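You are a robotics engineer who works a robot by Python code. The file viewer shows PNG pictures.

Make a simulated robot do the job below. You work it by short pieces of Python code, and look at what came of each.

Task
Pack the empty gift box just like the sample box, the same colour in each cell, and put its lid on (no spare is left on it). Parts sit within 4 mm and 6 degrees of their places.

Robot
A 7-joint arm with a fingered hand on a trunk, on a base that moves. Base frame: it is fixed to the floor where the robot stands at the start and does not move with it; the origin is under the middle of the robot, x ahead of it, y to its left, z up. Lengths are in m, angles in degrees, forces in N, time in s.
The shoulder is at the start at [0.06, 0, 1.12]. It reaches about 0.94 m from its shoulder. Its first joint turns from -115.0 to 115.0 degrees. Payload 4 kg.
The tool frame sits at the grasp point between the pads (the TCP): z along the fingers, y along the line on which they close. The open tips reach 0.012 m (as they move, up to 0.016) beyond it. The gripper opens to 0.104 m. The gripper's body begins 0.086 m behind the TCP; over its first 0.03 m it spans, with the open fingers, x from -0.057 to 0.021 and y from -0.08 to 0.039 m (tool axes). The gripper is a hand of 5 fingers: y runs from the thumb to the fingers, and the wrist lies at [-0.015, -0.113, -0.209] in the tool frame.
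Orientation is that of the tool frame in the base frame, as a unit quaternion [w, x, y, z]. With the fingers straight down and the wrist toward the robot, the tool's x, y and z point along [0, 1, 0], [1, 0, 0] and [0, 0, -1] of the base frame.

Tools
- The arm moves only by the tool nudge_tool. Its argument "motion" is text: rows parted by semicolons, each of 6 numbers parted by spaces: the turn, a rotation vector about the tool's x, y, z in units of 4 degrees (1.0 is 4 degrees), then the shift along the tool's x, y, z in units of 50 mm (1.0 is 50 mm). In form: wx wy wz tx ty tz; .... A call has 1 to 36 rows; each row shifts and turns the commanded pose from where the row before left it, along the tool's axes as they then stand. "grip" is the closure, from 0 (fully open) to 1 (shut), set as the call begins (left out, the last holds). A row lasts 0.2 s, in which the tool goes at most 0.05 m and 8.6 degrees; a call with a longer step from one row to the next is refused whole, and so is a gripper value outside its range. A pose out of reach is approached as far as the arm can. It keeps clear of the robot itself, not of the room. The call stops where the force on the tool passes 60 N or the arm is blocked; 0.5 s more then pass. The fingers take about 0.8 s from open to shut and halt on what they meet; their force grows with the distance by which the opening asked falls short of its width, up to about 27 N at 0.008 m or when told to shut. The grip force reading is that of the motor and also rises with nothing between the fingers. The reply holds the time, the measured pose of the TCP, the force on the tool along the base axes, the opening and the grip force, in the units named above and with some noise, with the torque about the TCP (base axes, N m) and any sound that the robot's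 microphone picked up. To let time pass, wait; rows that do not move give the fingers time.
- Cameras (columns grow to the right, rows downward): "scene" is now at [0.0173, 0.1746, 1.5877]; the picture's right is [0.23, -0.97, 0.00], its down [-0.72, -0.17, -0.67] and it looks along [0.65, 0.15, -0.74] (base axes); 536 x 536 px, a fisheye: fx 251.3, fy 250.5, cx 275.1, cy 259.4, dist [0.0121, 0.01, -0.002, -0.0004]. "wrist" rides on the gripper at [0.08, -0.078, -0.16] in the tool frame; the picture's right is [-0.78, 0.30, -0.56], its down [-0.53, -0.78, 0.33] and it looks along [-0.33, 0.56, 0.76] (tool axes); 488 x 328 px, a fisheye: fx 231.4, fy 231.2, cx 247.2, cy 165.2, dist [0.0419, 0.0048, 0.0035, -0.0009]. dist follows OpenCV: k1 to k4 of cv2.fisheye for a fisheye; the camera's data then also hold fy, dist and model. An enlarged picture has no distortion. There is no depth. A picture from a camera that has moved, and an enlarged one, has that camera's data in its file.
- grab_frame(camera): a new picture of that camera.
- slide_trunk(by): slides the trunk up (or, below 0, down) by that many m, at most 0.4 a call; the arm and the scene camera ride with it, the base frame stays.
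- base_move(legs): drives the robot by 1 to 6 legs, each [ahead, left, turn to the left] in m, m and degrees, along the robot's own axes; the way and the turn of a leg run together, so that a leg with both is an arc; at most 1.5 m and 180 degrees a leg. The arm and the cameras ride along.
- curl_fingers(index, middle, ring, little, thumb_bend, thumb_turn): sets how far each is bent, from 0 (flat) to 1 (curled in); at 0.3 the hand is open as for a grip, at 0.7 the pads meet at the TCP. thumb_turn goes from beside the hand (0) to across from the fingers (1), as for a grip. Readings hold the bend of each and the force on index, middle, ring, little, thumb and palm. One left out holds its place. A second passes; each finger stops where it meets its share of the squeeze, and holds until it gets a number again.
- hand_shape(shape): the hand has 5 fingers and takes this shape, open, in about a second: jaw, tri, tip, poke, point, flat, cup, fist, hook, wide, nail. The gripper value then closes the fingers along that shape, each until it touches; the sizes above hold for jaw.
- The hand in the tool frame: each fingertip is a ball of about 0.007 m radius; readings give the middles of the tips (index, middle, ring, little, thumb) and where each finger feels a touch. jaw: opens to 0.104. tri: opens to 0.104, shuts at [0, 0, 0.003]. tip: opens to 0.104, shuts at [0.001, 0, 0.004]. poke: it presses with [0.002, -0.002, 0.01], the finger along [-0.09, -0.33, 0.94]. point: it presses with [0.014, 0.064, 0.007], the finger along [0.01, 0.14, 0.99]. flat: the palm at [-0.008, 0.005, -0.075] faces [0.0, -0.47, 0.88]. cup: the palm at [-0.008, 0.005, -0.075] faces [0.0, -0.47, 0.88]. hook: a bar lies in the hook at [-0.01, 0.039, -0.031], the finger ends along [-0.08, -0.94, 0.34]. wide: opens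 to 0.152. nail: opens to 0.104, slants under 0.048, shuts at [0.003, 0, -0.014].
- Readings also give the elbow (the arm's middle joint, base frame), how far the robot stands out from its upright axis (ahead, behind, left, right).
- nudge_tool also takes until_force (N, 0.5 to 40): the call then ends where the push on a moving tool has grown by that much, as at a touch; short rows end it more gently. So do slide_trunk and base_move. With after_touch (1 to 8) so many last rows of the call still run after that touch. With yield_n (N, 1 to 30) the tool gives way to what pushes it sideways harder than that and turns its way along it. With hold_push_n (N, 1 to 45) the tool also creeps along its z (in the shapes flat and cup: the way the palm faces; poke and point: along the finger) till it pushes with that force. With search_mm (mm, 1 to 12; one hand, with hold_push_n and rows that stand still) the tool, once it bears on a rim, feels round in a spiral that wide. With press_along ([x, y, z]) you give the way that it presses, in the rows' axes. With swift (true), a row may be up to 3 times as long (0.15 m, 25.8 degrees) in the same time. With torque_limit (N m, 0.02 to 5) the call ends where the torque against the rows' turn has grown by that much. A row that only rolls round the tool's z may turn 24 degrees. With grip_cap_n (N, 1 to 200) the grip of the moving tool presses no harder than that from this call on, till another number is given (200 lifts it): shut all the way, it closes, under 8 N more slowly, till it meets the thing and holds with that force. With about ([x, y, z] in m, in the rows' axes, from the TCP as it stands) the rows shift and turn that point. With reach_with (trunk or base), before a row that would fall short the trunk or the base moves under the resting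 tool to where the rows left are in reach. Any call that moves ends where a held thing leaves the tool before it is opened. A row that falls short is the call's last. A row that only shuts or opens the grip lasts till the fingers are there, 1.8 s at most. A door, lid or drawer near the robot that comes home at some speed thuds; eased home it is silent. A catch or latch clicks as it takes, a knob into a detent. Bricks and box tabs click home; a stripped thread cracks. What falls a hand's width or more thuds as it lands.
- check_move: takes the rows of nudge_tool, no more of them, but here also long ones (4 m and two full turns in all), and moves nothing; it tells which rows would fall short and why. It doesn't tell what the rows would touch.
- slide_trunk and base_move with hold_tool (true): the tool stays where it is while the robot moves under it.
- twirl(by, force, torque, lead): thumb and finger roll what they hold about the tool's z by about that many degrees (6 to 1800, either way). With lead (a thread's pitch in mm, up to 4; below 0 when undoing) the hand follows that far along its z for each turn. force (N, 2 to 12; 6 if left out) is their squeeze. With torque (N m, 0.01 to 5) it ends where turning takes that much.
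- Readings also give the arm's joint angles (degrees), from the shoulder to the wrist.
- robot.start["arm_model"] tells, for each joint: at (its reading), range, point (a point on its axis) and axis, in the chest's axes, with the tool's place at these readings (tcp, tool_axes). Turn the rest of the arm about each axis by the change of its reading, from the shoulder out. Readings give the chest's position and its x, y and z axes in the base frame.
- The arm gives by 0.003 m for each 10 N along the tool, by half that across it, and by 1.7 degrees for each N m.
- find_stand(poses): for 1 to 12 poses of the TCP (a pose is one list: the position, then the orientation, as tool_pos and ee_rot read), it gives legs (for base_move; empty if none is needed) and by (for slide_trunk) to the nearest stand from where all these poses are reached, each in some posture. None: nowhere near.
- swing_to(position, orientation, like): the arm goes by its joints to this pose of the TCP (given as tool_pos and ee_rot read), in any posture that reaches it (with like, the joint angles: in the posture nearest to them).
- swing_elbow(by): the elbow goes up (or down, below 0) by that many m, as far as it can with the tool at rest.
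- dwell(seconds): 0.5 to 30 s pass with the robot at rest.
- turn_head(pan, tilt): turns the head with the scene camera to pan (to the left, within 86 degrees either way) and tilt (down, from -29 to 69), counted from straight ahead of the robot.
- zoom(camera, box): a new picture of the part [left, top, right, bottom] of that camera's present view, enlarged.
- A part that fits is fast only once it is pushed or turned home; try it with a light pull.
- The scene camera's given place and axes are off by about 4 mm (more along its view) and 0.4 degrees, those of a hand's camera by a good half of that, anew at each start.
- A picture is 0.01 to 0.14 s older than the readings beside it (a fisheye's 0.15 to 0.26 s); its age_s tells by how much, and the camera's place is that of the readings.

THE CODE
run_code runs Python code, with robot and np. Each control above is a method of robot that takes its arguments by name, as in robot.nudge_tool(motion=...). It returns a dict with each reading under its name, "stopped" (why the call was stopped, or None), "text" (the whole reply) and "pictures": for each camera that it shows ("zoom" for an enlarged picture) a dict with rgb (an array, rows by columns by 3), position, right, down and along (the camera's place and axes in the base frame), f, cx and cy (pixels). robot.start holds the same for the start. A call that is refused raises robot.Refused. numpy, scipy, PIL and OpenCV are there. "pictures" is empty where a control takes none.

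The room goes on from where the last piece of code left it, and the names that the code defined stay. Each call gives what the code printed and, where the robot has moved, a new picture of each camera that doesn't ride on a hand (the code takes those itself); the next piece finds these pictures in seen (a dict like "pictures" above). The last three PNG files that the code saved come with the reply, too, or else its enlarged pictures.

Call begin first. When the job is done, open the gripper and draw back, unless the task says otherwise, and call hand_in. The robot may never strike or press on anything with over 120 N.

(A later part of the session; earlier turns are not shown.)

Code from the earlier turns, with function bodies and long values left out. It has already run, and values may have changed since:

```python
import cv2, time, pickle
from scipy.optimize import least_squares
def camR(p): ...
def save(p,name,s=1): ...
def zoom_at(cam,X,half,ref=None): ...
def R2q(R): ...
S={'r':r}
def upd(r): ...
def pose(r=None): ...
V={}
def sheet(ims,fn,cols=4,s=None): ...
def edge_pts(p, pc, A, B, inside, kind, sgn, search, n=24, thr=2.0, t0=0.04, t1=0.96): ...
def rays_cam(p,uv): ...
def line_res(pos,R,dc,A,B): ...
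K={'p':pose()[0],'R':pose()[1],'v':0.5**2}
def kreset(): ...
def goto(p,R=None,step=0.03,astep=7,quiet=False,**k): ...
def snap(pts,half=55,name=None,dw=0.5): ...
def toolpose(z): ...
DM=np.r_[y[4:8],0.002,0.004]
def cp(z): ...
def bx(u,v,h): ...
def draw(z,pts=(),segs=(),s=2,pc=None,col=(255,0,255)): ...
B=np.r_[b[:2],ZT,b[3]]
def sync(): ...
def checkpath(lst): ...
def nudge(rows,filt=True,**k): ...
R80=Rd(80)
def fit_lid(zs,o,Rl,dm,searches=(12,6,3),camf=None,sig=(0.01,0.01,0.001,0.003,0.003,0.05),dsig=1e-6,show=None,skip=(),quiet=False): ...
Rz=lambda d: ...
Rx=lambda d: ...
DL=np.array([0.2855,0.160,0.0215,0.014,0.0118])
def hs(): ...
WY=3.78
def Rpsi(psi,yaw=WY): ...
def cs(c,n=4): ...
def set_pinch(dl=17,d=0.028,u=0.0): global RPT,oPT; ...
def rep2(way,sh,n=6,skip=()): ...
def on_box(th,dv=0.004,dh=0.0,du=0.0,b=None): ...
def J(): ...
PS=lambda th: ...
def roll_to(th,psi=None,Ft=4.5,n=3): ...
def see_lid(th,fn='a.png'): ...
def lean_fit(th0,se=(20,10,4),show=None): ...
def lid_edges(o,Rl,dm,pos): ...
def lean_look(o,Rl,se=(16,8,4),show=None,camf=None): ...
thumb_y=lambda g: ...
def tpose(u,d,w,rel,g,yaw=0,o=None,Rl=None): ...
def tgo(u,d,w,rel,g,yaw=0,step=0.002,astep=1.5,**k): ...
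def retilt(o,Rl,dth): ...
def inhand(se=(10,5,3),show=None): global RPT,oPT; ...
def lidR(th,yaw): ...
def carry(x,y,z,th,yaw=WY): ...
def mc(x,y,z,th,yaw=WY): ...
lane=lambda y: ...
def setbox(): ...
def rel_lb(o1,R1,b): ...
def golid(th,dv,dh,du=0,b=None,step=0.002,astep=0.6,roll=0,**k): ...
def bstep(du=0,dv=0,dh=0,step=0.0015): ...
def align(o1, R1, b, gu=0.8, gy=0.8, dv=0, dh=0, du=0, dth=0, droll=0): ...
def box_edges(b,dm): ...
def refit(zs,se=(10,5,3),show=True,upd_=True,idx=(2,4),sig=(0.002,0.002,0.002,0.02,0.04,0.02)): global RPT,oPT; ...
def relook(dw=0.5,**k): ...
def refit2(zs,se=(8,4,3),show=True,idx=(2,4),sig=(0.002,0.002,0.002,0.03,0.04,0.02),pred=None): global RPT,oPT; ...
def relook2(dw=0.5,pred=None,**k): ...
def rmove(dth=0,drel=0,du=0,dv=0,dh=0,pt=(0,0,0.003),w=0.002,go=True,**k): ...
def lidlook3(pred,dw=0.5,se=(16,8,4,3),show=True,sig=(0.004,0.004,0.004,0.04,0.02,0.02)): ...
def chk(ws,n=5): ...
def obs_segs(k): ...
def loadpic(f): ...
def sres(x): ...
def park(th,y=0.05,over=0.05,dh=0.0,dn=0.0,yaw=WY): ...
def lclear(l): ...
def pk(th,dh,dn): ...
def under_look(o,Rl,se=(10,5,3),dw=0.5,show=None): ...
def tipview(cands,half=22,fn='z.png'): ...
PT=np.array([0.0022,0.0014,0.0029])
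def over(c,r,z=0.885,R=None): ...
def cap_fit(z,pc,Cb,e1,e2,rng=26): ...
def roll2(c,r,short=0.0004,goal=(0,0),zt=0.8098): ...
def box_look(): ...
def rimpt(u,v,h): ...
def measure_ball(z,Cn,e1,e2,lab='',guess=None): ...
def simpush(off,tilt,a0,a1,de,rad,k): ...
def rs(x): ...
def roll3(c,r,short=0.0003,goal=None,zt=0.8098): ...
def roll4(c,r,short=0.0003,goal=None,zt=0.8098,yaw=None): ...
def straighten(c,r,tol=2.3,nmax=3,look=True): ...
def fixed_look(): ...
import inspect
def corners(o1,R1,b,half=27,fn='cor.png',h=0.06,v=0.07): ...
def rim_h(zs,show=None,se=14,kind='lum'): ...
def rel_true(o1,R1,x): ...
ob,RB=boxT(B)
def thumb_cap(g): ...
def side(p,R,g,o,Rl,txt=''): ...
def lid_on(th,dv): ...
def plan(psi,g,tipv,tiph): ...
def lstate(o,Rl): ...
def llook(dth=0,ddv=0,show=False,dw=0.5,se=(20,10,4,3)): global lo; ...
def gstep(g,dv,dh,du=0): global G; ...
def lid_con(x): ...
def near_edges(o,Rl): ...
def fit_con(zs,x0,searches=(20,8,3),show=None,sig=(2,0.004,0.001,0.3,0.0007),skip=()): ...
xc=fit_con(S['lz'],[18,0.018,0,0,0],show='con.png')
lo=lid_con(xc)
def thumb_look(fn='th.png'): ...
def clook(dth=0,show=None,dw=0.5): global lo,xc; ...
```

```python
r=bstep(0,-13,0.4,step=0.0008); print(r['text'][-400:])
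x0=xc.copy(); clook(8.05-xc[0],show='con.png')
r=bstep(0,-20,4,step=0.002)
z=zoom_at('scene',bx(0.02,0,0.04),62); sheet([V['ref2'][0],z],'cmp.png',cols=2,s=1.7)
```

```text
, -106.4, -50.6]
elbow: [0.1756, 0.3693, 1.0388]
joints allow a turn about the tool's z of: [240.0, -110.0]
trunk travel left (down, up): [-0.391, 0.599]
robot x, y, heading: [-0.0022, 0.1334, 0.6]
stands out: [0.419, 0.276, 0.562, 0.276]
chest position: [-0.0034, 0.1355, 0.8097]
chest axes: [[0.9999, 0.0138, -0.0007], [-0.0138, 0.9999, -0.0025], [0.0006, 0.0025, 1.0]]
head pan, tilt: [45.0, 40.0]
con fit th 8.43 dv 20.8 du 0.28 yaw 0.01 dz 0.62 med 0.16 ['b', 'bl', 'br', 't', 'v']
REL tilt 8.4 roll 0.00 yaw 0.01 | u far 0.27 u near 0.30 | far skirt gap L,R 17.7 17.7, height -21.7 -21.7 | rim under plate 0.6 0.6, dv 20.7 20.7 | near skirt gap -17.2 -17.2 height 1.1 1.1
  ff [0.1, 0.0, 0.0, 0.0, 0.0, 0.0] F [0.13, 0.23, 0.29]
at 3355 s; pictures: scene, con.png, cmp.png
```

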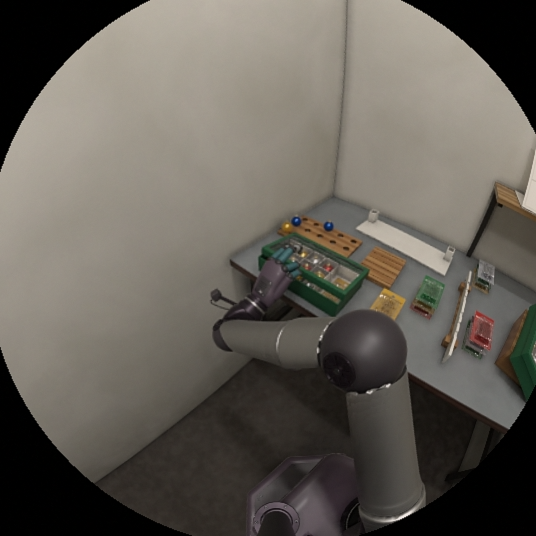

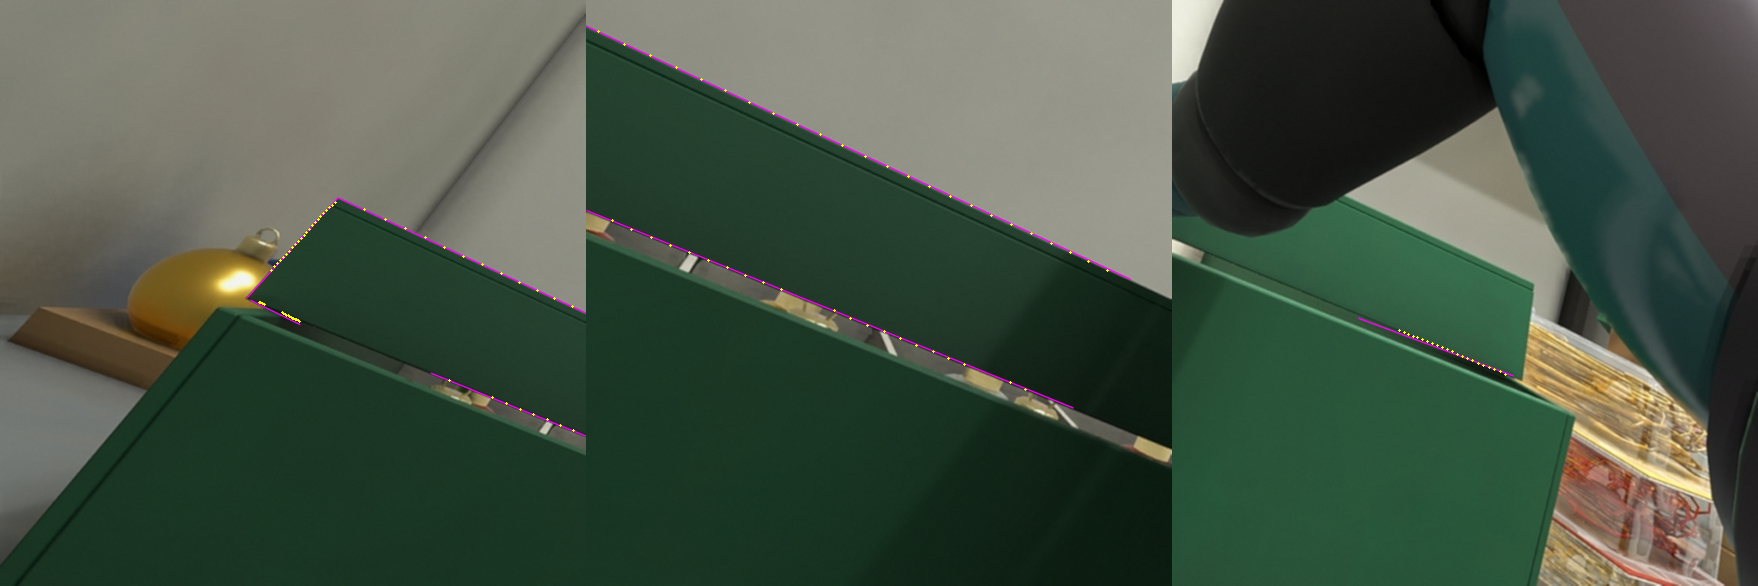

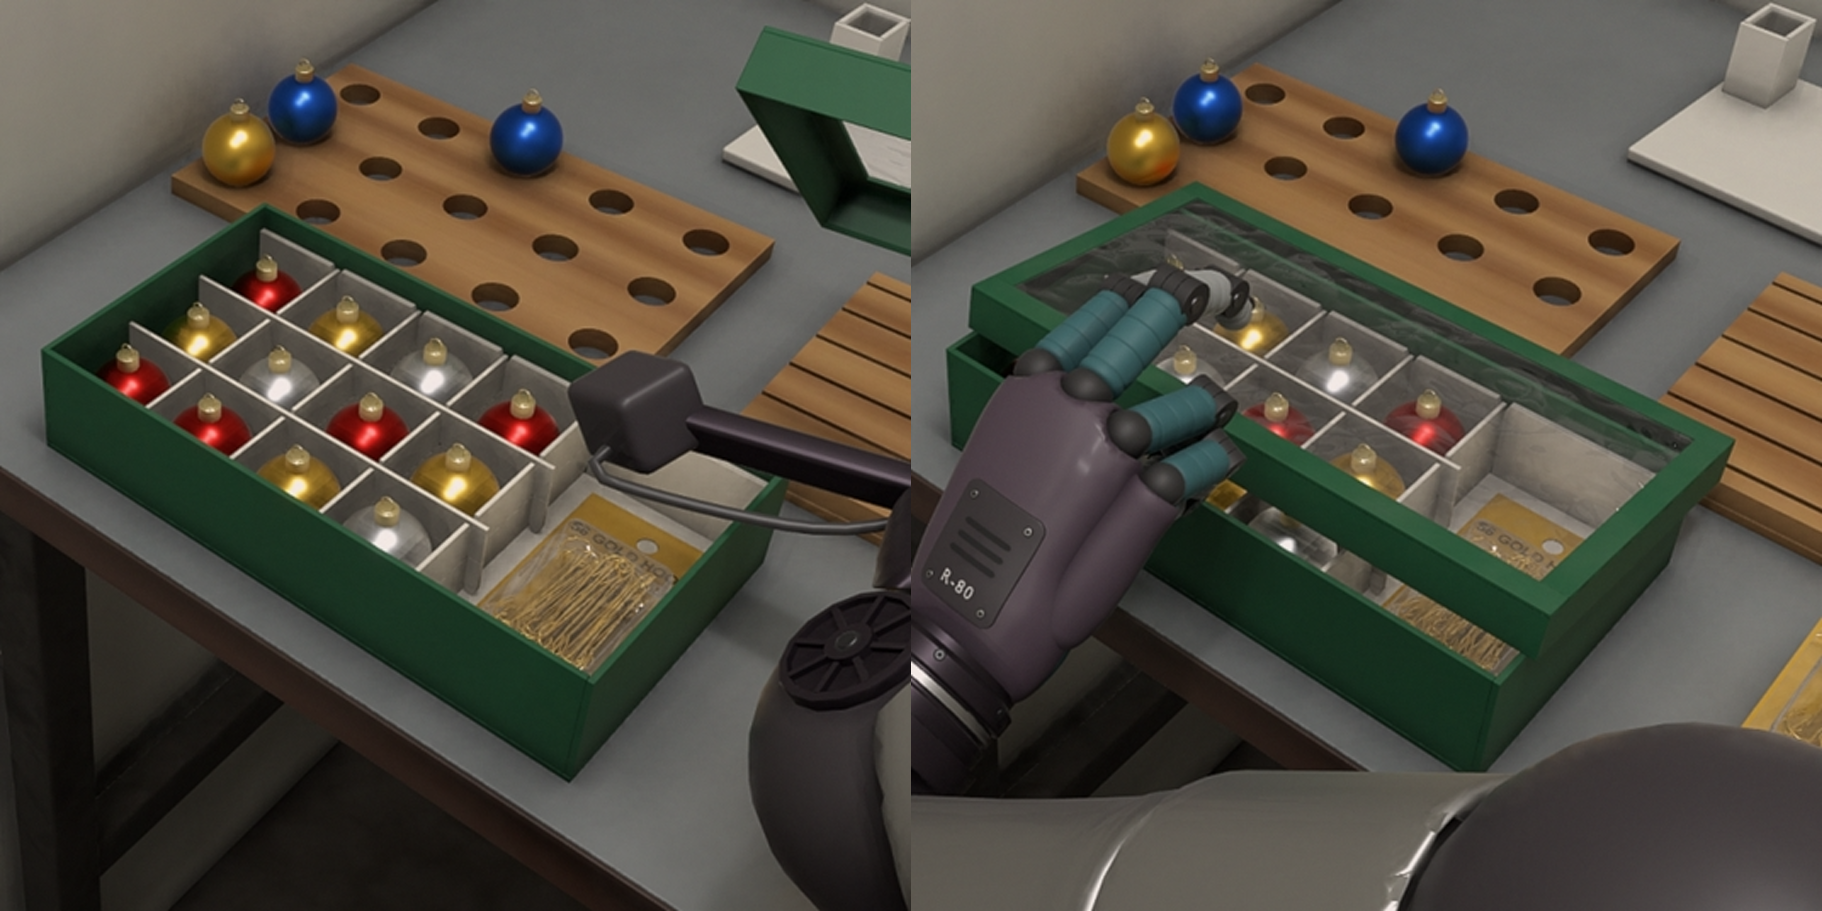

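```python
goto(K['p']+RB@np.array([0,-0.05,0.03]),step=0.01)
goto(K['p']+RB@np.array([0.05,-0.02,0.10]),step=0.02)
import types
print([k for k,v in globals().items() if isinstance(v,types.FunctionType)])
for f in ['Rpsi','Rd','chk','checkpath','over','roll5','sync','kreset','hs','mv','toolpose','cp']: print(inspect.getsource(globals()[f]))
print(R80, S['r']['joint angles'])
```

```text
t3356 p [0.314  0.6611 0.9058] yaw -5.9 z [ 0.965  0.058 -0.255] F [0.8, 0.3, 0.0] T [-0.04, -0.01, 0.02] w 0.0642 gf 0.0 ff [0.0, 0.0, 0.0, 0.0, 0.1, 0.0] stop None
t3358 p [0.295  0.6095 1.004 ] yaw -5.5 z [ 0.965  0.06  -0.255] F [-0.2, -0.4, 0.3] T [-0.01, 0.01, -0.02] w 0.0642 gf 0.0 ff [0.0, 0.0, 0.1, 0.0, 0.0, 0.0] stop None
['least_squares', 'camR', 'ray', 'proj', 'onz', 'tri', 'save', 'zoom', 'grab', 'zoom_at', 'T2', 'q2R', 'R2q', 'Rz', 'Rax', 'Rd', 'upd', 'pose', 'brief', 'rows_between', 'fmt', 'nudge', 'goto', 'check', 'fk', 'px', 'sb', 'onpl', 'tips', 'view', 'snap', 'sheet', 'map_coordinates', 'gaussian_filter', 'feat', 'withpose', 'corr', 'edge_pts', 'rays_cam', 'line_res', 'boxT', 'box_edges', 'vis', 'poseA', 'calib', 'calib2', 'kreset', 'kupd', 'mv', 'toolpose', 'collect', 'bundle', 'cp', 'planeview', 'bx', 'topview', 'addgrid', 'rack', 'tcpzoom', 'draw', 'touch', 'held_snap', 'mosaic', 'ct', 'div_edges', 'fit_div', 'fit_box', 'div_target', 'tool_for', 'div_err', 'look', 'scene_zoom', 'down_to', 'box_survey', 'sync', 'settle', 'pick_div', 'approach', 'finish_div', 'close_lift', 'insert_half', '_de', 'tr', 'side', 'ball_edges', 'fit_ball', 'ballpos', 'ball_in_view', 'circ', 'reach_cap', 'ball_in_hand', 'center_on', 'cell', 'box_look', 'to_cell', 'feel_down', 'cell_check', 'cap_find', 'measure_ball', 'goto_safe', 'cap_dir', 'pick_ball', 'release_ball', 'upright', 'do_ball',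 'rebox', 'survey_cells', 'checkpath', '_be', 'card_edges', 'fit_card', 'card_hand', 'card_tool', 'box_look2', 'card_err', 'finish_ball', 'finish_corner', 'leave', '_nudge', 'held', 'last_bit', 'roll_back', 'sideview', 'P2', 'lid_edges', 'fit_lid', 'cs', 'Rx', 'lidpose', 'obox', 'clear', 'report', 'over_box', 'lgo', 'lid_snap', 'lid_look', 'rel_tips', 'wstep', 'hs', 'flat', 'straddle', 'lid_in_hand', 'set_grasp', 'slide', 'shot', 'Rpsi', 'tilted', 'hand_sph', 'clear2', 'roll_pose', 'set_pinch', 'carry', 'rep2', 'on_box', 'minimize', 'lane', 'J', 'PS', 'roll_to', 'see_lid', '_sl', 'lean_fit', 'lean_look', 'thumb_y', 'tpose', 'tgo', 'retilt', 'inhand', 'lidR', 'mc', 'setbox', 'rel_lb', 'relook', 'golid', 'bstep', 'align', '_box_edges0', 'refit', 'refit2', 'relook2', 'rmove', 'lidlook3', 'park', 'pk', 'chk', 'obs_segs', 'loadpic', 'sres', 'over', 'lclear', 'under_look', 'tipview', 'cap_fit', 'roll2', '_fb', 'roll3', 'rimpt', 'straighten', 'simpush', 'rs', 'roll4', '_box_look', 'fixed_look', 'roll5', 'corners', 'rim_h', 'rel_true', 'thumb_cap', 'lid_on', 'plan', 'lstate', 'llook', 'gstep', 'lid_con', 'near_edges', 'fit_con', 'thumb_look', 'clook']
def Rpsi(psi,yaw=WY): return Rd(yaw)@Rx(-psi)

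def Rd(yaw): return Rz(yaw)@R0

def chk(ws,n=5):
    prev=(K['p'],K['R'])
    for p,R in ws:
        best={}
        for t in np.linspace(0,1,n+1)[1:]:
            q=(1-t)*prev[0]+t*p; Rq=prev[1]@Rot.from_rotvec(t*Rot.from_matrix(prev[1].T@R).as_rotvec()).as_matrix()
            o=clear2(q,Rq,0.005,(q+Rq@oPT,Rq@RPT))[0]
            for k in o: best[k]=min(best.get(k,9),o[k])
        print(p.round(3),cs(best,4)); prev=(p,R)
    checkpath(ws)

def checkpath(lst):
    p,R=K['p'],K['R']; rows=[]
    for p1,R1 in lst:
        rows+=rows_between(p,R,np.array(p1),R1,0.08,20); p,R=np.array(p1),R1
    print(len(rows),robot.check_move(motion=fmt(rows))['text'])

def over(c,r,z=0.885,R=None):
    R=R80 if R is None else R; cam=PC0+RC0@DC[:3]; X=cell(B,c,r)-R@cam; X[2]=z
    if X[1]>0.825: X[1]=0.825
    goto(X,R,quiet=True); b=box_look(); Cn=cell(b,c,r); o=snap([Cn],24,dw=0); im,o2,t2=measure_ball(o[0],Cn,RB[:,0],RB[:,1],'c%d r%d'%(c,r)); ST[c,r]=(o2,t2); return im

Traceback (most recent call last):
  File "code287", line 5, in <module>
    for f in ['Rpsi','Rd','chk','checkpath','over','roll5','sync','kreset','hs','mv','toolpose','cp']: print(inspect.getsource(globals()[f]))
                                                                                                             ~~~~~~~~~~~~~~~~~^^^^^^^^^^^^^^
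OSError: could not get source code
at 3358 s; pictures: scene
```

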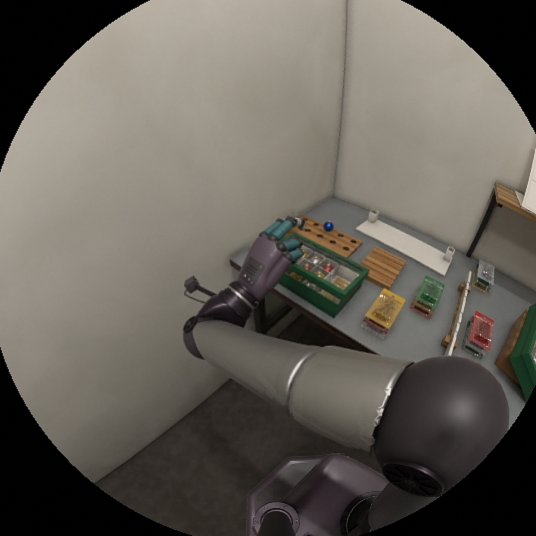

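```python
print(R80, S['r']['joint angles'], WY, PT)
Rp=Rpsi(17,3.3); Xp=bx(0,DM[1]/2+0.04,0.056)
pp=Xp-Rp@PT; print(pp)
checkpath([(np.array([0.36,0.60,1.02]),Rpsi(50,3.3)),(pp+[0,0,0.12],Rp),(pp,Rp),(pp-[0.035,0,0],Rp)])
print(robot.find_stand(poses=[list(pp)+list(R2q(Rp))])['text'])
```

```text
[[-0.9848  0.1736  0.    ]
 [ 0.1736  0.9848  0.    ]
 [ 0.      0.     -1.    ]] [-75.8, 25.9, 16.0, 95.8, 64.1, -103.9, -59.7] 3.78 [0.0022 0.0014 0.0029]
[0.5634 0.6716 0.8197]
8 every row is in reach
fingertips at the last pose, as now bent (base frame): [[0.567, 0.683, 0.828], [0.568, 0.666, 0.828], [0.508, 0.645, 0.871], [0.504, 0.634, 0.877], [0.491, 0.669, 0.805]]
legs: [[0.075, 0.075, 0.0]]
by: 0.0
at 3358 s; pictures: scene
```

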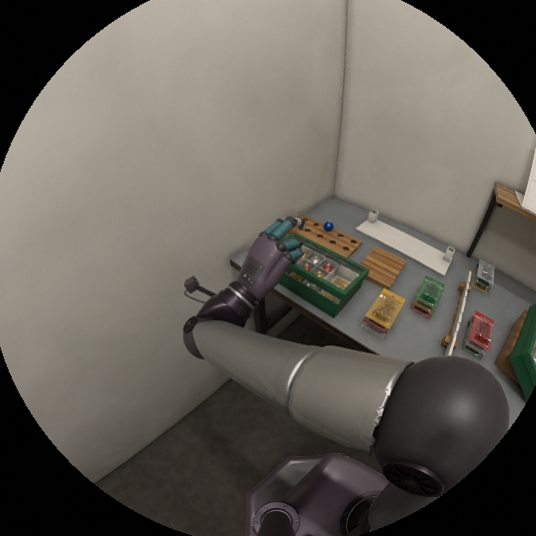

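```python
upd(robot.hand_shape(shape='jaw')); r=nudge([[0]*6]*3,grip=0.0,grip_cap_n=200); upd(robot.hand_shape(shape='poke')); upd(robot.dwell(seconds=0.5)); hs(); sync()
Rp=Rpsi(12,3.3); Xp=bx(0,DM[1]/2+0.036,0.050); pp=Xp-Rp@PT
t=np.array(S['r']['fingertips']); print('tips at push pose (u, v from far wall, h)',((pp+t@Rp.T-bx(0,DM[1]/2,0))@RB*1e3).round(1))
checkpath([(np.array([0.36,0.60,1.02]),Rpsi(50,3.3)),(pp+[-0.03,0,0.12],Rp),(pp,Rp),(pp-[0.035,0,0],Rp)])
goto([0.36,0.60,1.02],Rpsi(50,3.3),step=0.02,astep=5); J()
```

```text
bend [0.71, 0.93, 0.95, 0.96, 1.0, 1.0] ff [0.0, 0.1, 0.0, 0.0, 0.0, 0.1] F [-0.04, 0.21, -0.2] gf 0.0
  tips [[0.0013, 0.0009, 0.0031], [-0.009, -0.0031, -0.0476], [-0.0256, -0.0076, -0.0549], [-0.0366, -0.0082, -0.0615], [0.0056, -0.0025, -0.0415]]
  touch None
tips at push pose (u, v from far wall, h) [[  0.9  35.6  49.7]
 [ 11.2  21.1  98.5]
 [ 27.8  15.2 104.7]
 [ 38.8  13.2 111. ]
 [ -3.4  23.   92.6]]
8 every row is in reach
fingertips at the last pose, as now bent (base frame): [[0.527, 0.676, 0.81], [0.513, 0.664, 0.858], [0.509, 0.647, 0.865], [0.507, 0.635, 0.872], [0.514, 0.679, 0.852]]
t3365 p [0.3605 0.5991 1.0196] yaw 3.5 z [ 0.767  0.05  -0.64 ] F [0.9, -0.1, -0.7] T [0.01, -0.01, -0.02] w 0.0 gf 0.0 ff [0.0, 0.0, 0.0, 0.0, 0.0, 0.0] stop None
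   j [-64.5, 17.3, 19.6, 86.7, 85.0, -81.2, -77.2] el [0.1005, 0.2304, 1.1439] chest [-0.0037, 0.135, 0.8102]
at 3365 s; pictures: scene
```

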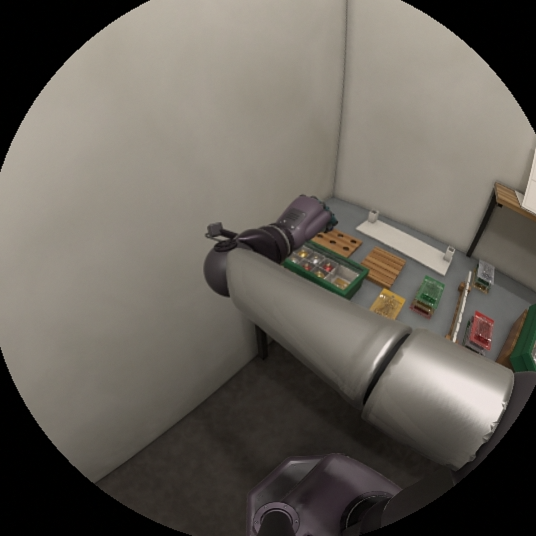

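```python
upd(robot.slide_trunk(by=0.15)); upd(robot.dwell(seconds=0.5)); kreset(); sync(); J()
checkpath([(pp+[-0.03,0,0.12],Rp),(pp,Rp),(pp-[0.035,0,0],Rp)])
goto(pp+[-0.03,0,0.12],Rp,step=0.02,astep=4); J()
w=sync(); save(w,'w.png',2)
```

```text
j [-65.1, 17.2, 18.8, 86.9, 85.2, -80.9, -77.0] el [0.098, 0.2282, 1.2949] chest [-0.0022, 0.1359, 0.9609]
7 every row is in reach
fingertips at the last pose, as now bent (base frame): [[0.524, 0.672, 0.811], [0.511, 0.66, 0.859], [0.506, 0.644, 0.866], [0.504, 0.632, 0.873], [0.511, 0.675, 0.854]]
t3371 p [0.5284 0.6696 0.9341] yaw 2.9 z [ 0.204  0.009 -0.979] F [-0.3, -0.1, -0.7] T [-0.01, -0.02, -0.01] w 0.0 gf 0.0 ff [0.1, 0.0, 0.0, 0.0, 0.0, 0.0] stop None
   j [-46.5, 49.8, 23.4, 54.8, 112.5, -62.6, -98.6] el [0.235, 0.33, 1.1888] chest [-0.0017, 0.135, 0.9617]
at 3371 s; pictures: scene, w.png
```

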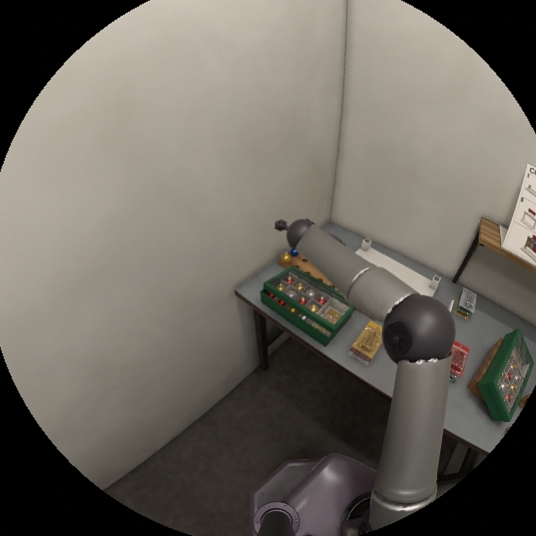

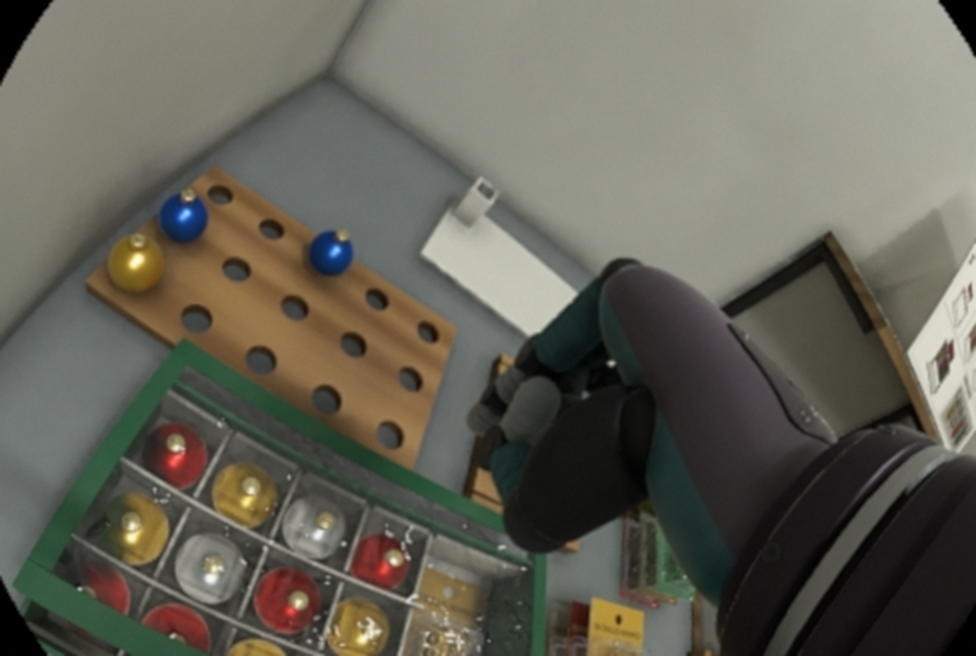

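```python
def toplook(pred,se=(14,6,3),show=None,dw=0.5,sig=(0.004,0.004,0.002,0.01,0.01,0.02),quiet=False):
    o,Rl=pred; f=lambda *x:o+Rl@np.array(x)
    zs=snap([f(-0.125,0.06,0.02),f(-0.13,-0.03,0.02),f(-0.03,0.07,0.02),f(0.125,0.04,0.02)],45,dw=dw); S['lz']=zs
    o1,R1,_=fit_lid(zs,o,Rl,DL,sig=sig,searches=se,show=show,quiet=quiet)
    K['p'],K['R']=[a.copy() for a in toolpose(zs[0])]; K['v']=0.1
    e=[((o1+R1@np.array([s*DL[0]/2,DL[1]/2,DL[2]]))-bx(0,DM[1]/2,0))@RB*1e3 for s in(-1,1)]
    t=(K['p']+K['R']@np.array(S['r']['fingertips'][0])-bx(0,DM[1]/2,0))@RB*1e3
    print('tilt %.2f far top edge L'%lstate(o1,R1)[0],e[0].round(1),'R',e[1].round(1),'tip',t.round(1),'ff',S['r']['finger forces'][0],'F',S['r'].get('mean force'))
    return o1,R1
lo=toplook(lid_on(8.2,0.0208),show='top.png')
V['ref3']=[zoom_at('scene',bx(u,0,0.05),33) for u in(-0.075,0.06)]
sheet(V['ref3'],'sc.png',cols=2,s=1.7)
```

```text
lid d [1.87 0.04 0.59] rot [0.11 0.4  0.04] dm [285.5 160.   21.5  14.   11.8] med 0.21 n 455 ['tl-1', 'tl1', 'ts-1', 'ts1', 'wl-1', 'wl1', 'ws-1', 'ws1']
tilt 8.59 far top edge L [-142.7   24.7   55.7] R [142.8  24.9  55. ] tip [  0.5   4.8 169.2] ff 0.0 F [-0.08, -0.05, -0.17]
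at 3372 s; pictures: scene, top.png, sc.png
```

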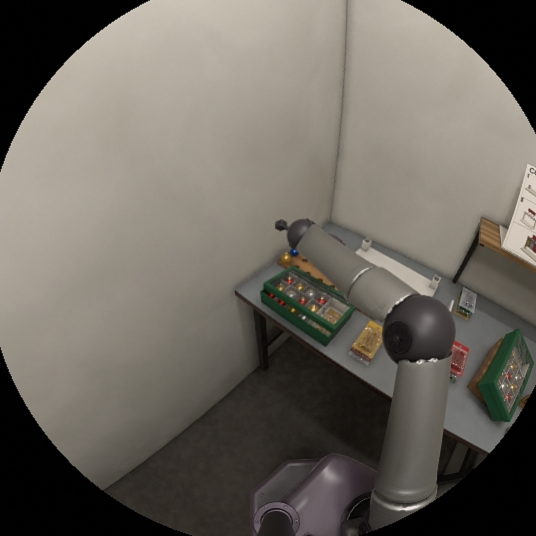

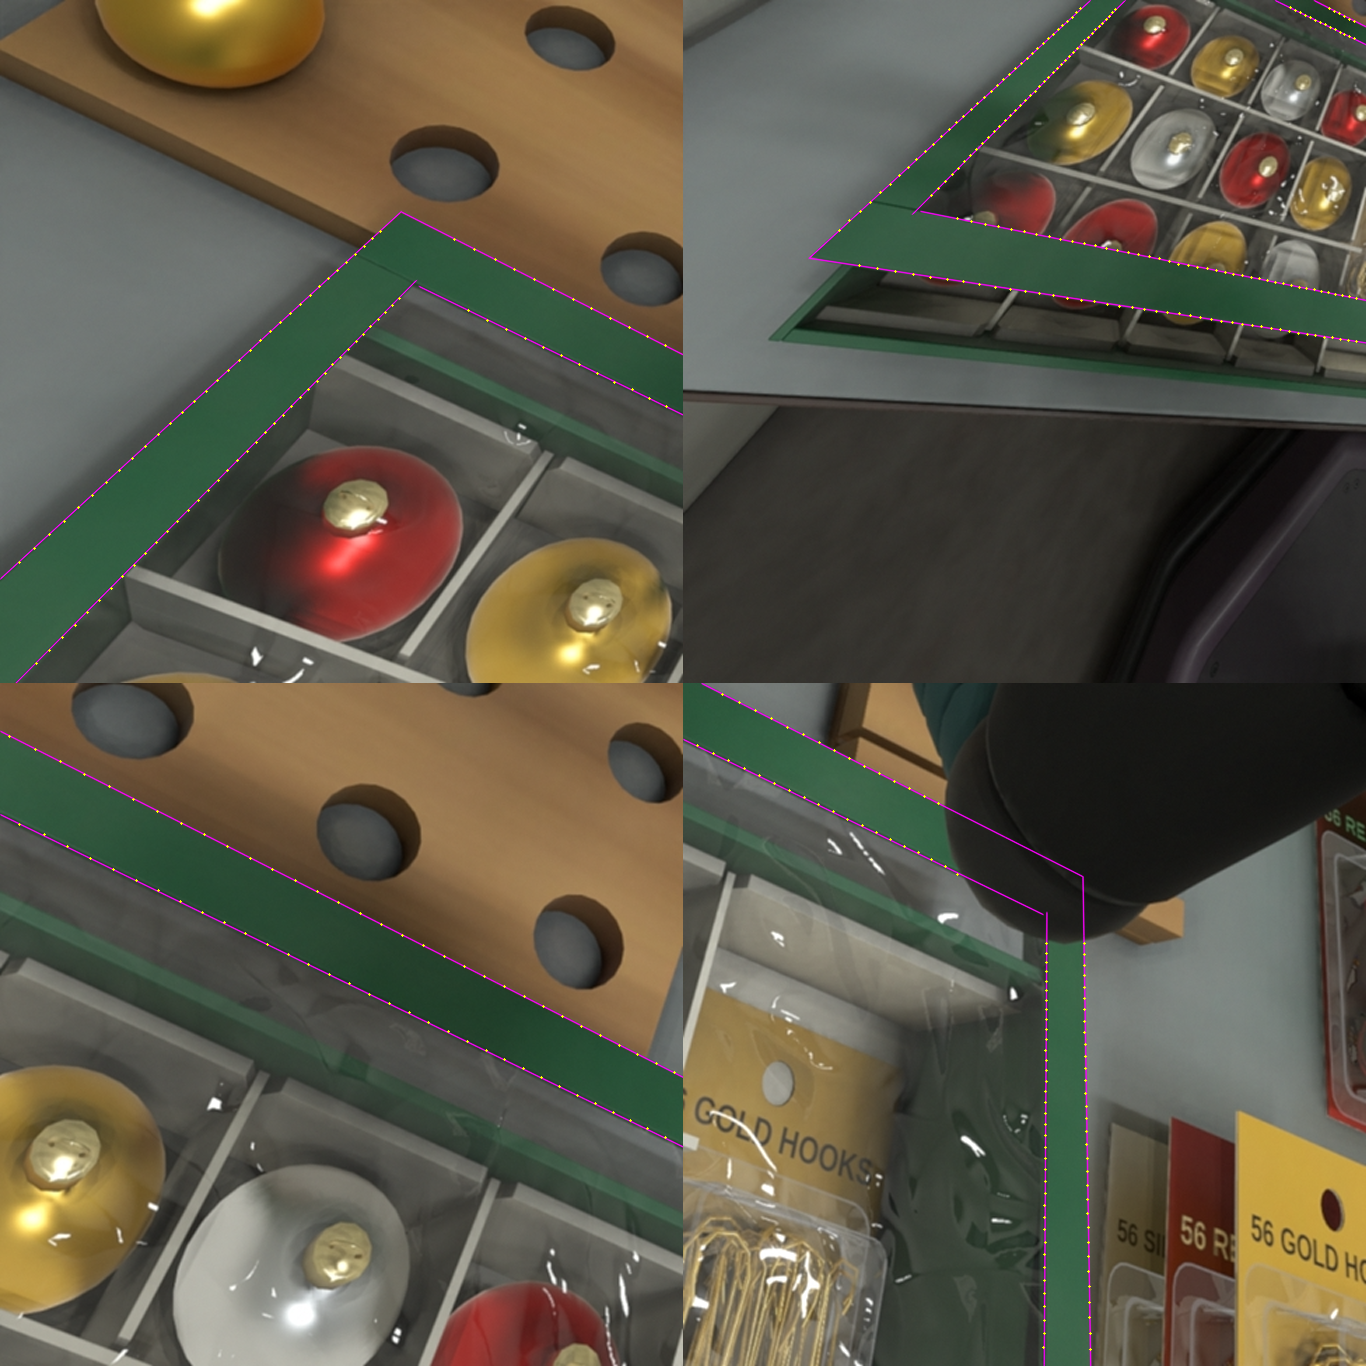

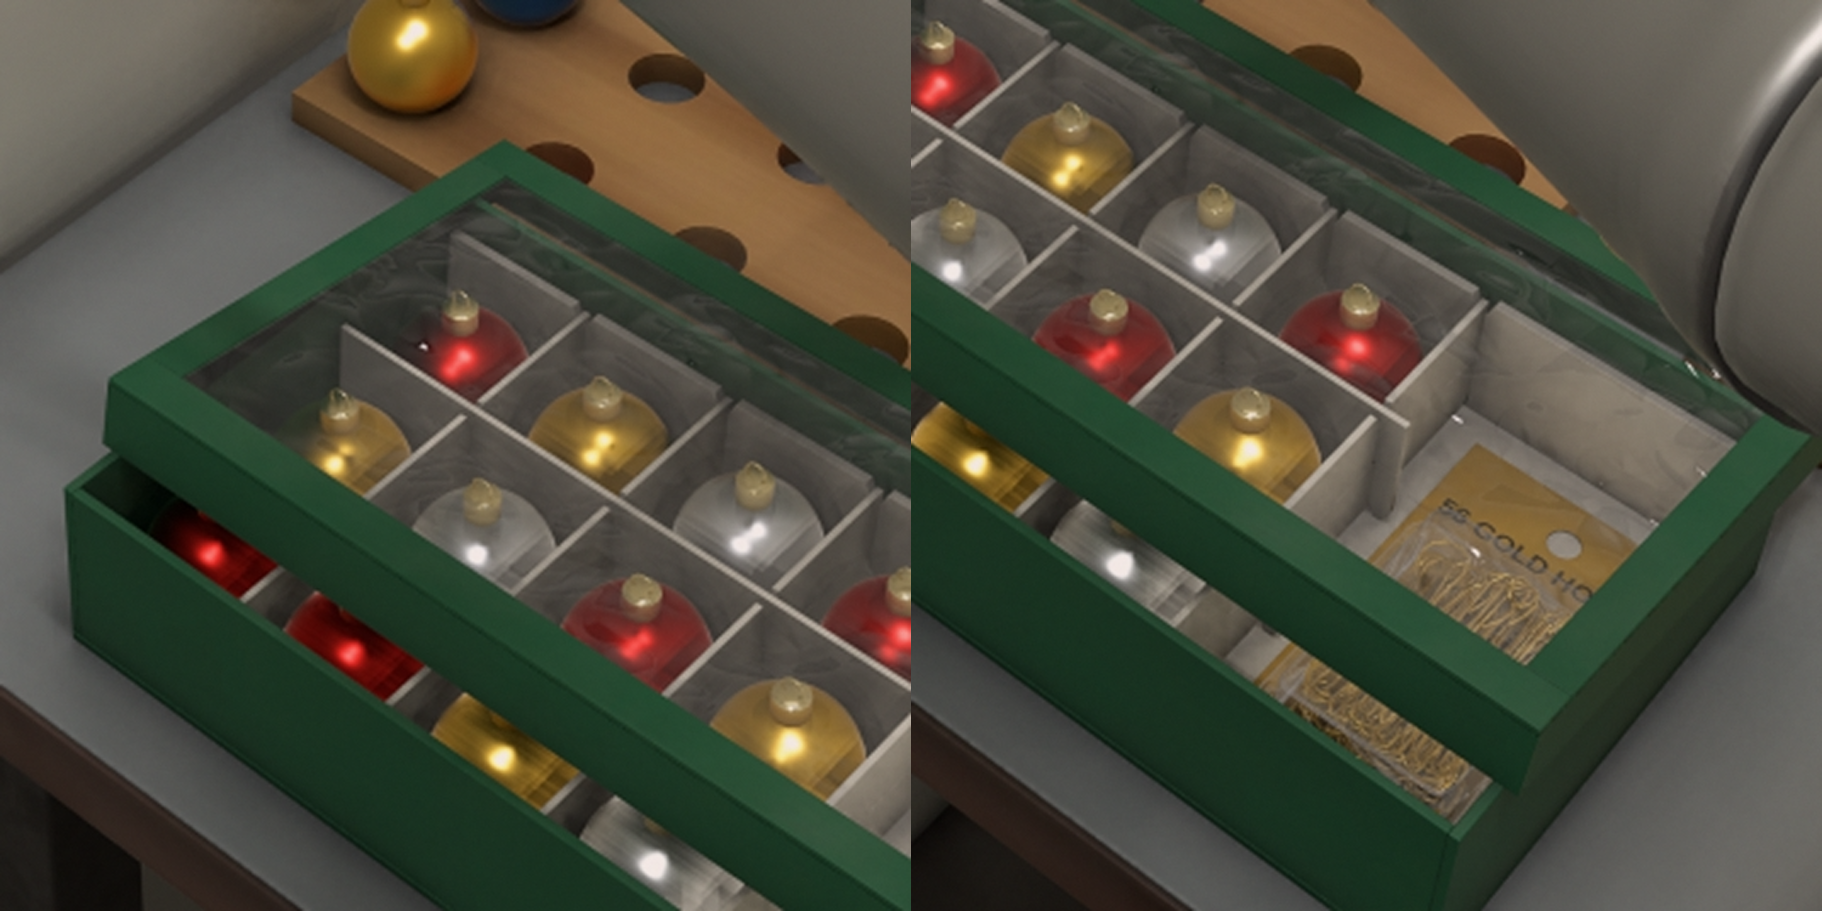

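```python
Xp=bx(0,DM[1]/2+0.038,0.050); pp=Xp-Rp@np.array([0.0013,0.0009,0.0031])
goto(pp+[0,0,0.03],Rp,step=0.01); lo=toplook(lo)
goto(pp,Rp,step=0.004,until_force=3); lo=toplook(lo,show='top.png'); J()
save(S['w'],'w.png',2)
```

```text
t3374 p [0.5626 0.6722 0.843 ] yaw 3.4 z [ 0.207  0.01  -0.978] F [0.4, 0.6, -0.3] T [0.02, 0.01, 0.0] w 0.0 gf 0.2 ff [0.0, 0.0, 0.0, 0.0, 0.1, 0.0] stop None
lid d [ 0.32  0.22 -0.3 ] rot [-0.04  0.03  0.06] dm [285.5 160.   21.5  14.   11.8] med 0.22 n 254 ['tl-1', 'tl1', 'ts-1', 'ts1', 'wl-1', 'wl1', 'ws-1', 'ws1']
tilt 8.62 far top edge L [-143.    24.9   55.3] R [142.5  25.4  54.8] tip [-0.5 38.4 79.2] ff 0.1 F [-0.18, 0.24, -0.06]
t3377 p [0.5607 0.6734 0.8154] yaw 3.4 z [ 0.209  0.016 -0.978] F [0.0, -0.3, -0.2] T [-0.04, 0.02, -0.02] w 0.0 gf 0.0 ff [0.0, 0.0, 0.0, 0.0, 0.1, 0.1] stop None
lid d [-0.34  0.56  0.71] rot [-0.03  0.13  0.03] dm [285.5 160.   21.5  14.   11.8] med 0.19 n 166 ['tl1', 'ts-1', 'ts1', 'wl1', 'ws-1', 'ws1']
tilt 8.75 far top edge L [-143.6   24.5   55.7] R [141.9  25.2  55.3] tip [-0.9 36.2 50.9] ff 0.0 F [-0.11, 0.15, -0.57]
   j [-45.6, 60.5, 20.5, 55.3, 105.5, -53.6, -89.5] el [0.2688, 0.3556, 1.1356] chest [-0.0016, 0.135, 0.9617]
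at 3378 s; pictures: scene, top.png, w.png
```

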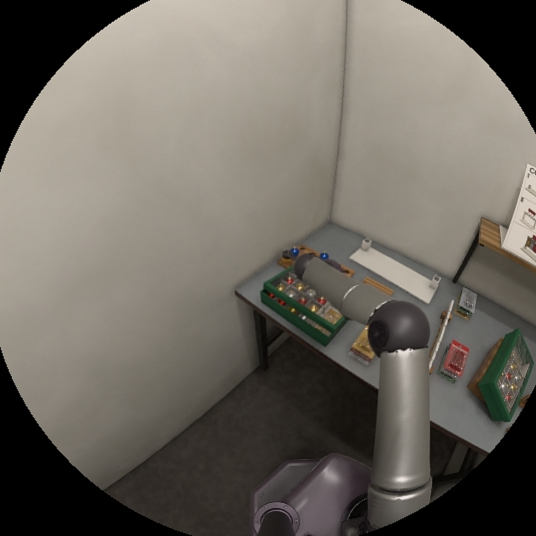

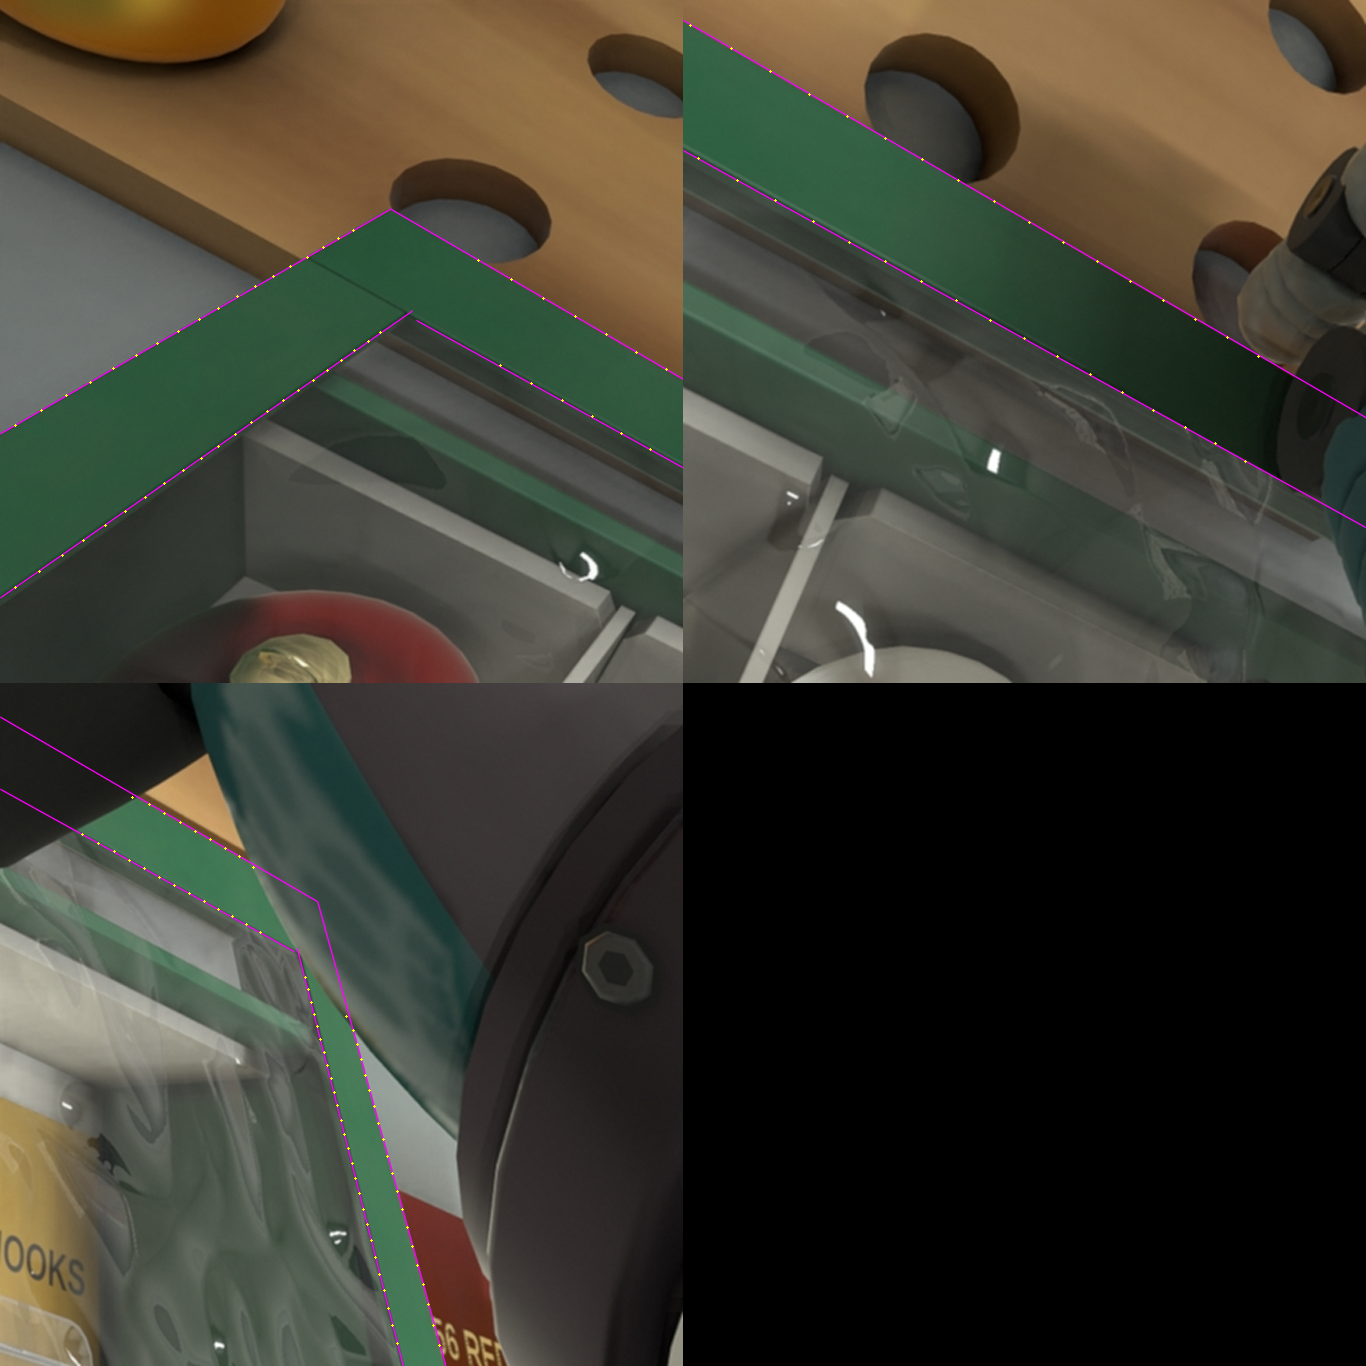

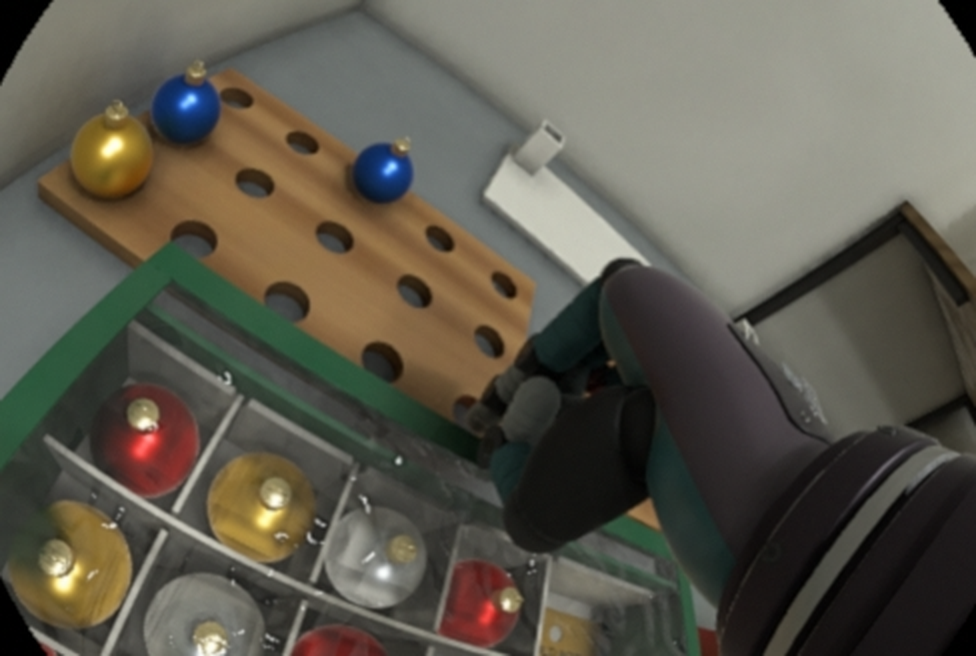

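```python
def line_v(zs,v0,h,kind,inside,se,u0=-0.125,u1=0.125,thr=0.8,dbg=None):
    out=[]; A,Bq=bx(u0,DM[1]/2+v0,h),bx(u1,DM[1]/2+v0,h)
    for i,z in enumerate(zs):
        pc=cp(z); uv=edge_pts(z,pc,A,Bq,RB[:,1]*inside,kind,1,se,n=90,thr=thr,t0=0,t1=1)
        if len(uv)<3: continue
        d=rays_cam(z,uv)@camR(pc).T; c=pc['position']; X=c+((A[2]-c[2])/d[:,2])[:,None]*d; out.append(((X-bx(0,DM[1]/2,0))@RB)[:,:2])
        if dbg is not None:
            for u in uv: cv2.circle(dbg[i],(int(u[0]+.5),int(u[1]+.5)),1,(255,255,0),-1)
    q=np.concatenate(out)*1e3
    s=least_squares(lambda x:x[0]+x[1]*q[:,0]/140-q[:,1],[np.median(q[:,1]),0],loss='cauchy',f_scale=0.1)
    return np.array([s.x[0]-s.x[1],s.x[0]+s.x[1]]),len(q),np.median(abs(s.fun))
zs=S['lz']; dbg=[z['rgb'].copy() for z in zs]
print('rim',line_v(zs,0.001,DM[2],'green',-1,14,dbg=dbg))
for hl in(0.042,):
    print('liner',line_v(zs,-0.002,hl,'green',1,16,dbg=dbg))
print('lid',line_v(zs,0.0248,0.0552,'green',-1,10,u0=-0.14,u1=0.14,dbg=dbg))
sheet(dbg,'dbg.png',cols=3,s=1.3); r=upd(robot.dwell(seconds=0.5))
```

```text
rim (array([-0.1615, -0.6951]), 63, np.float64(0.017672356543180445))
liner (array([-2.1425, -2.4535]), 48, np.float64(0.12461603610357352))
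lid (array([24.8516, 25.0962]), 49, np.float64(0.008880057493563243))
at 3378 s; pictures: scene, dbg.png
```

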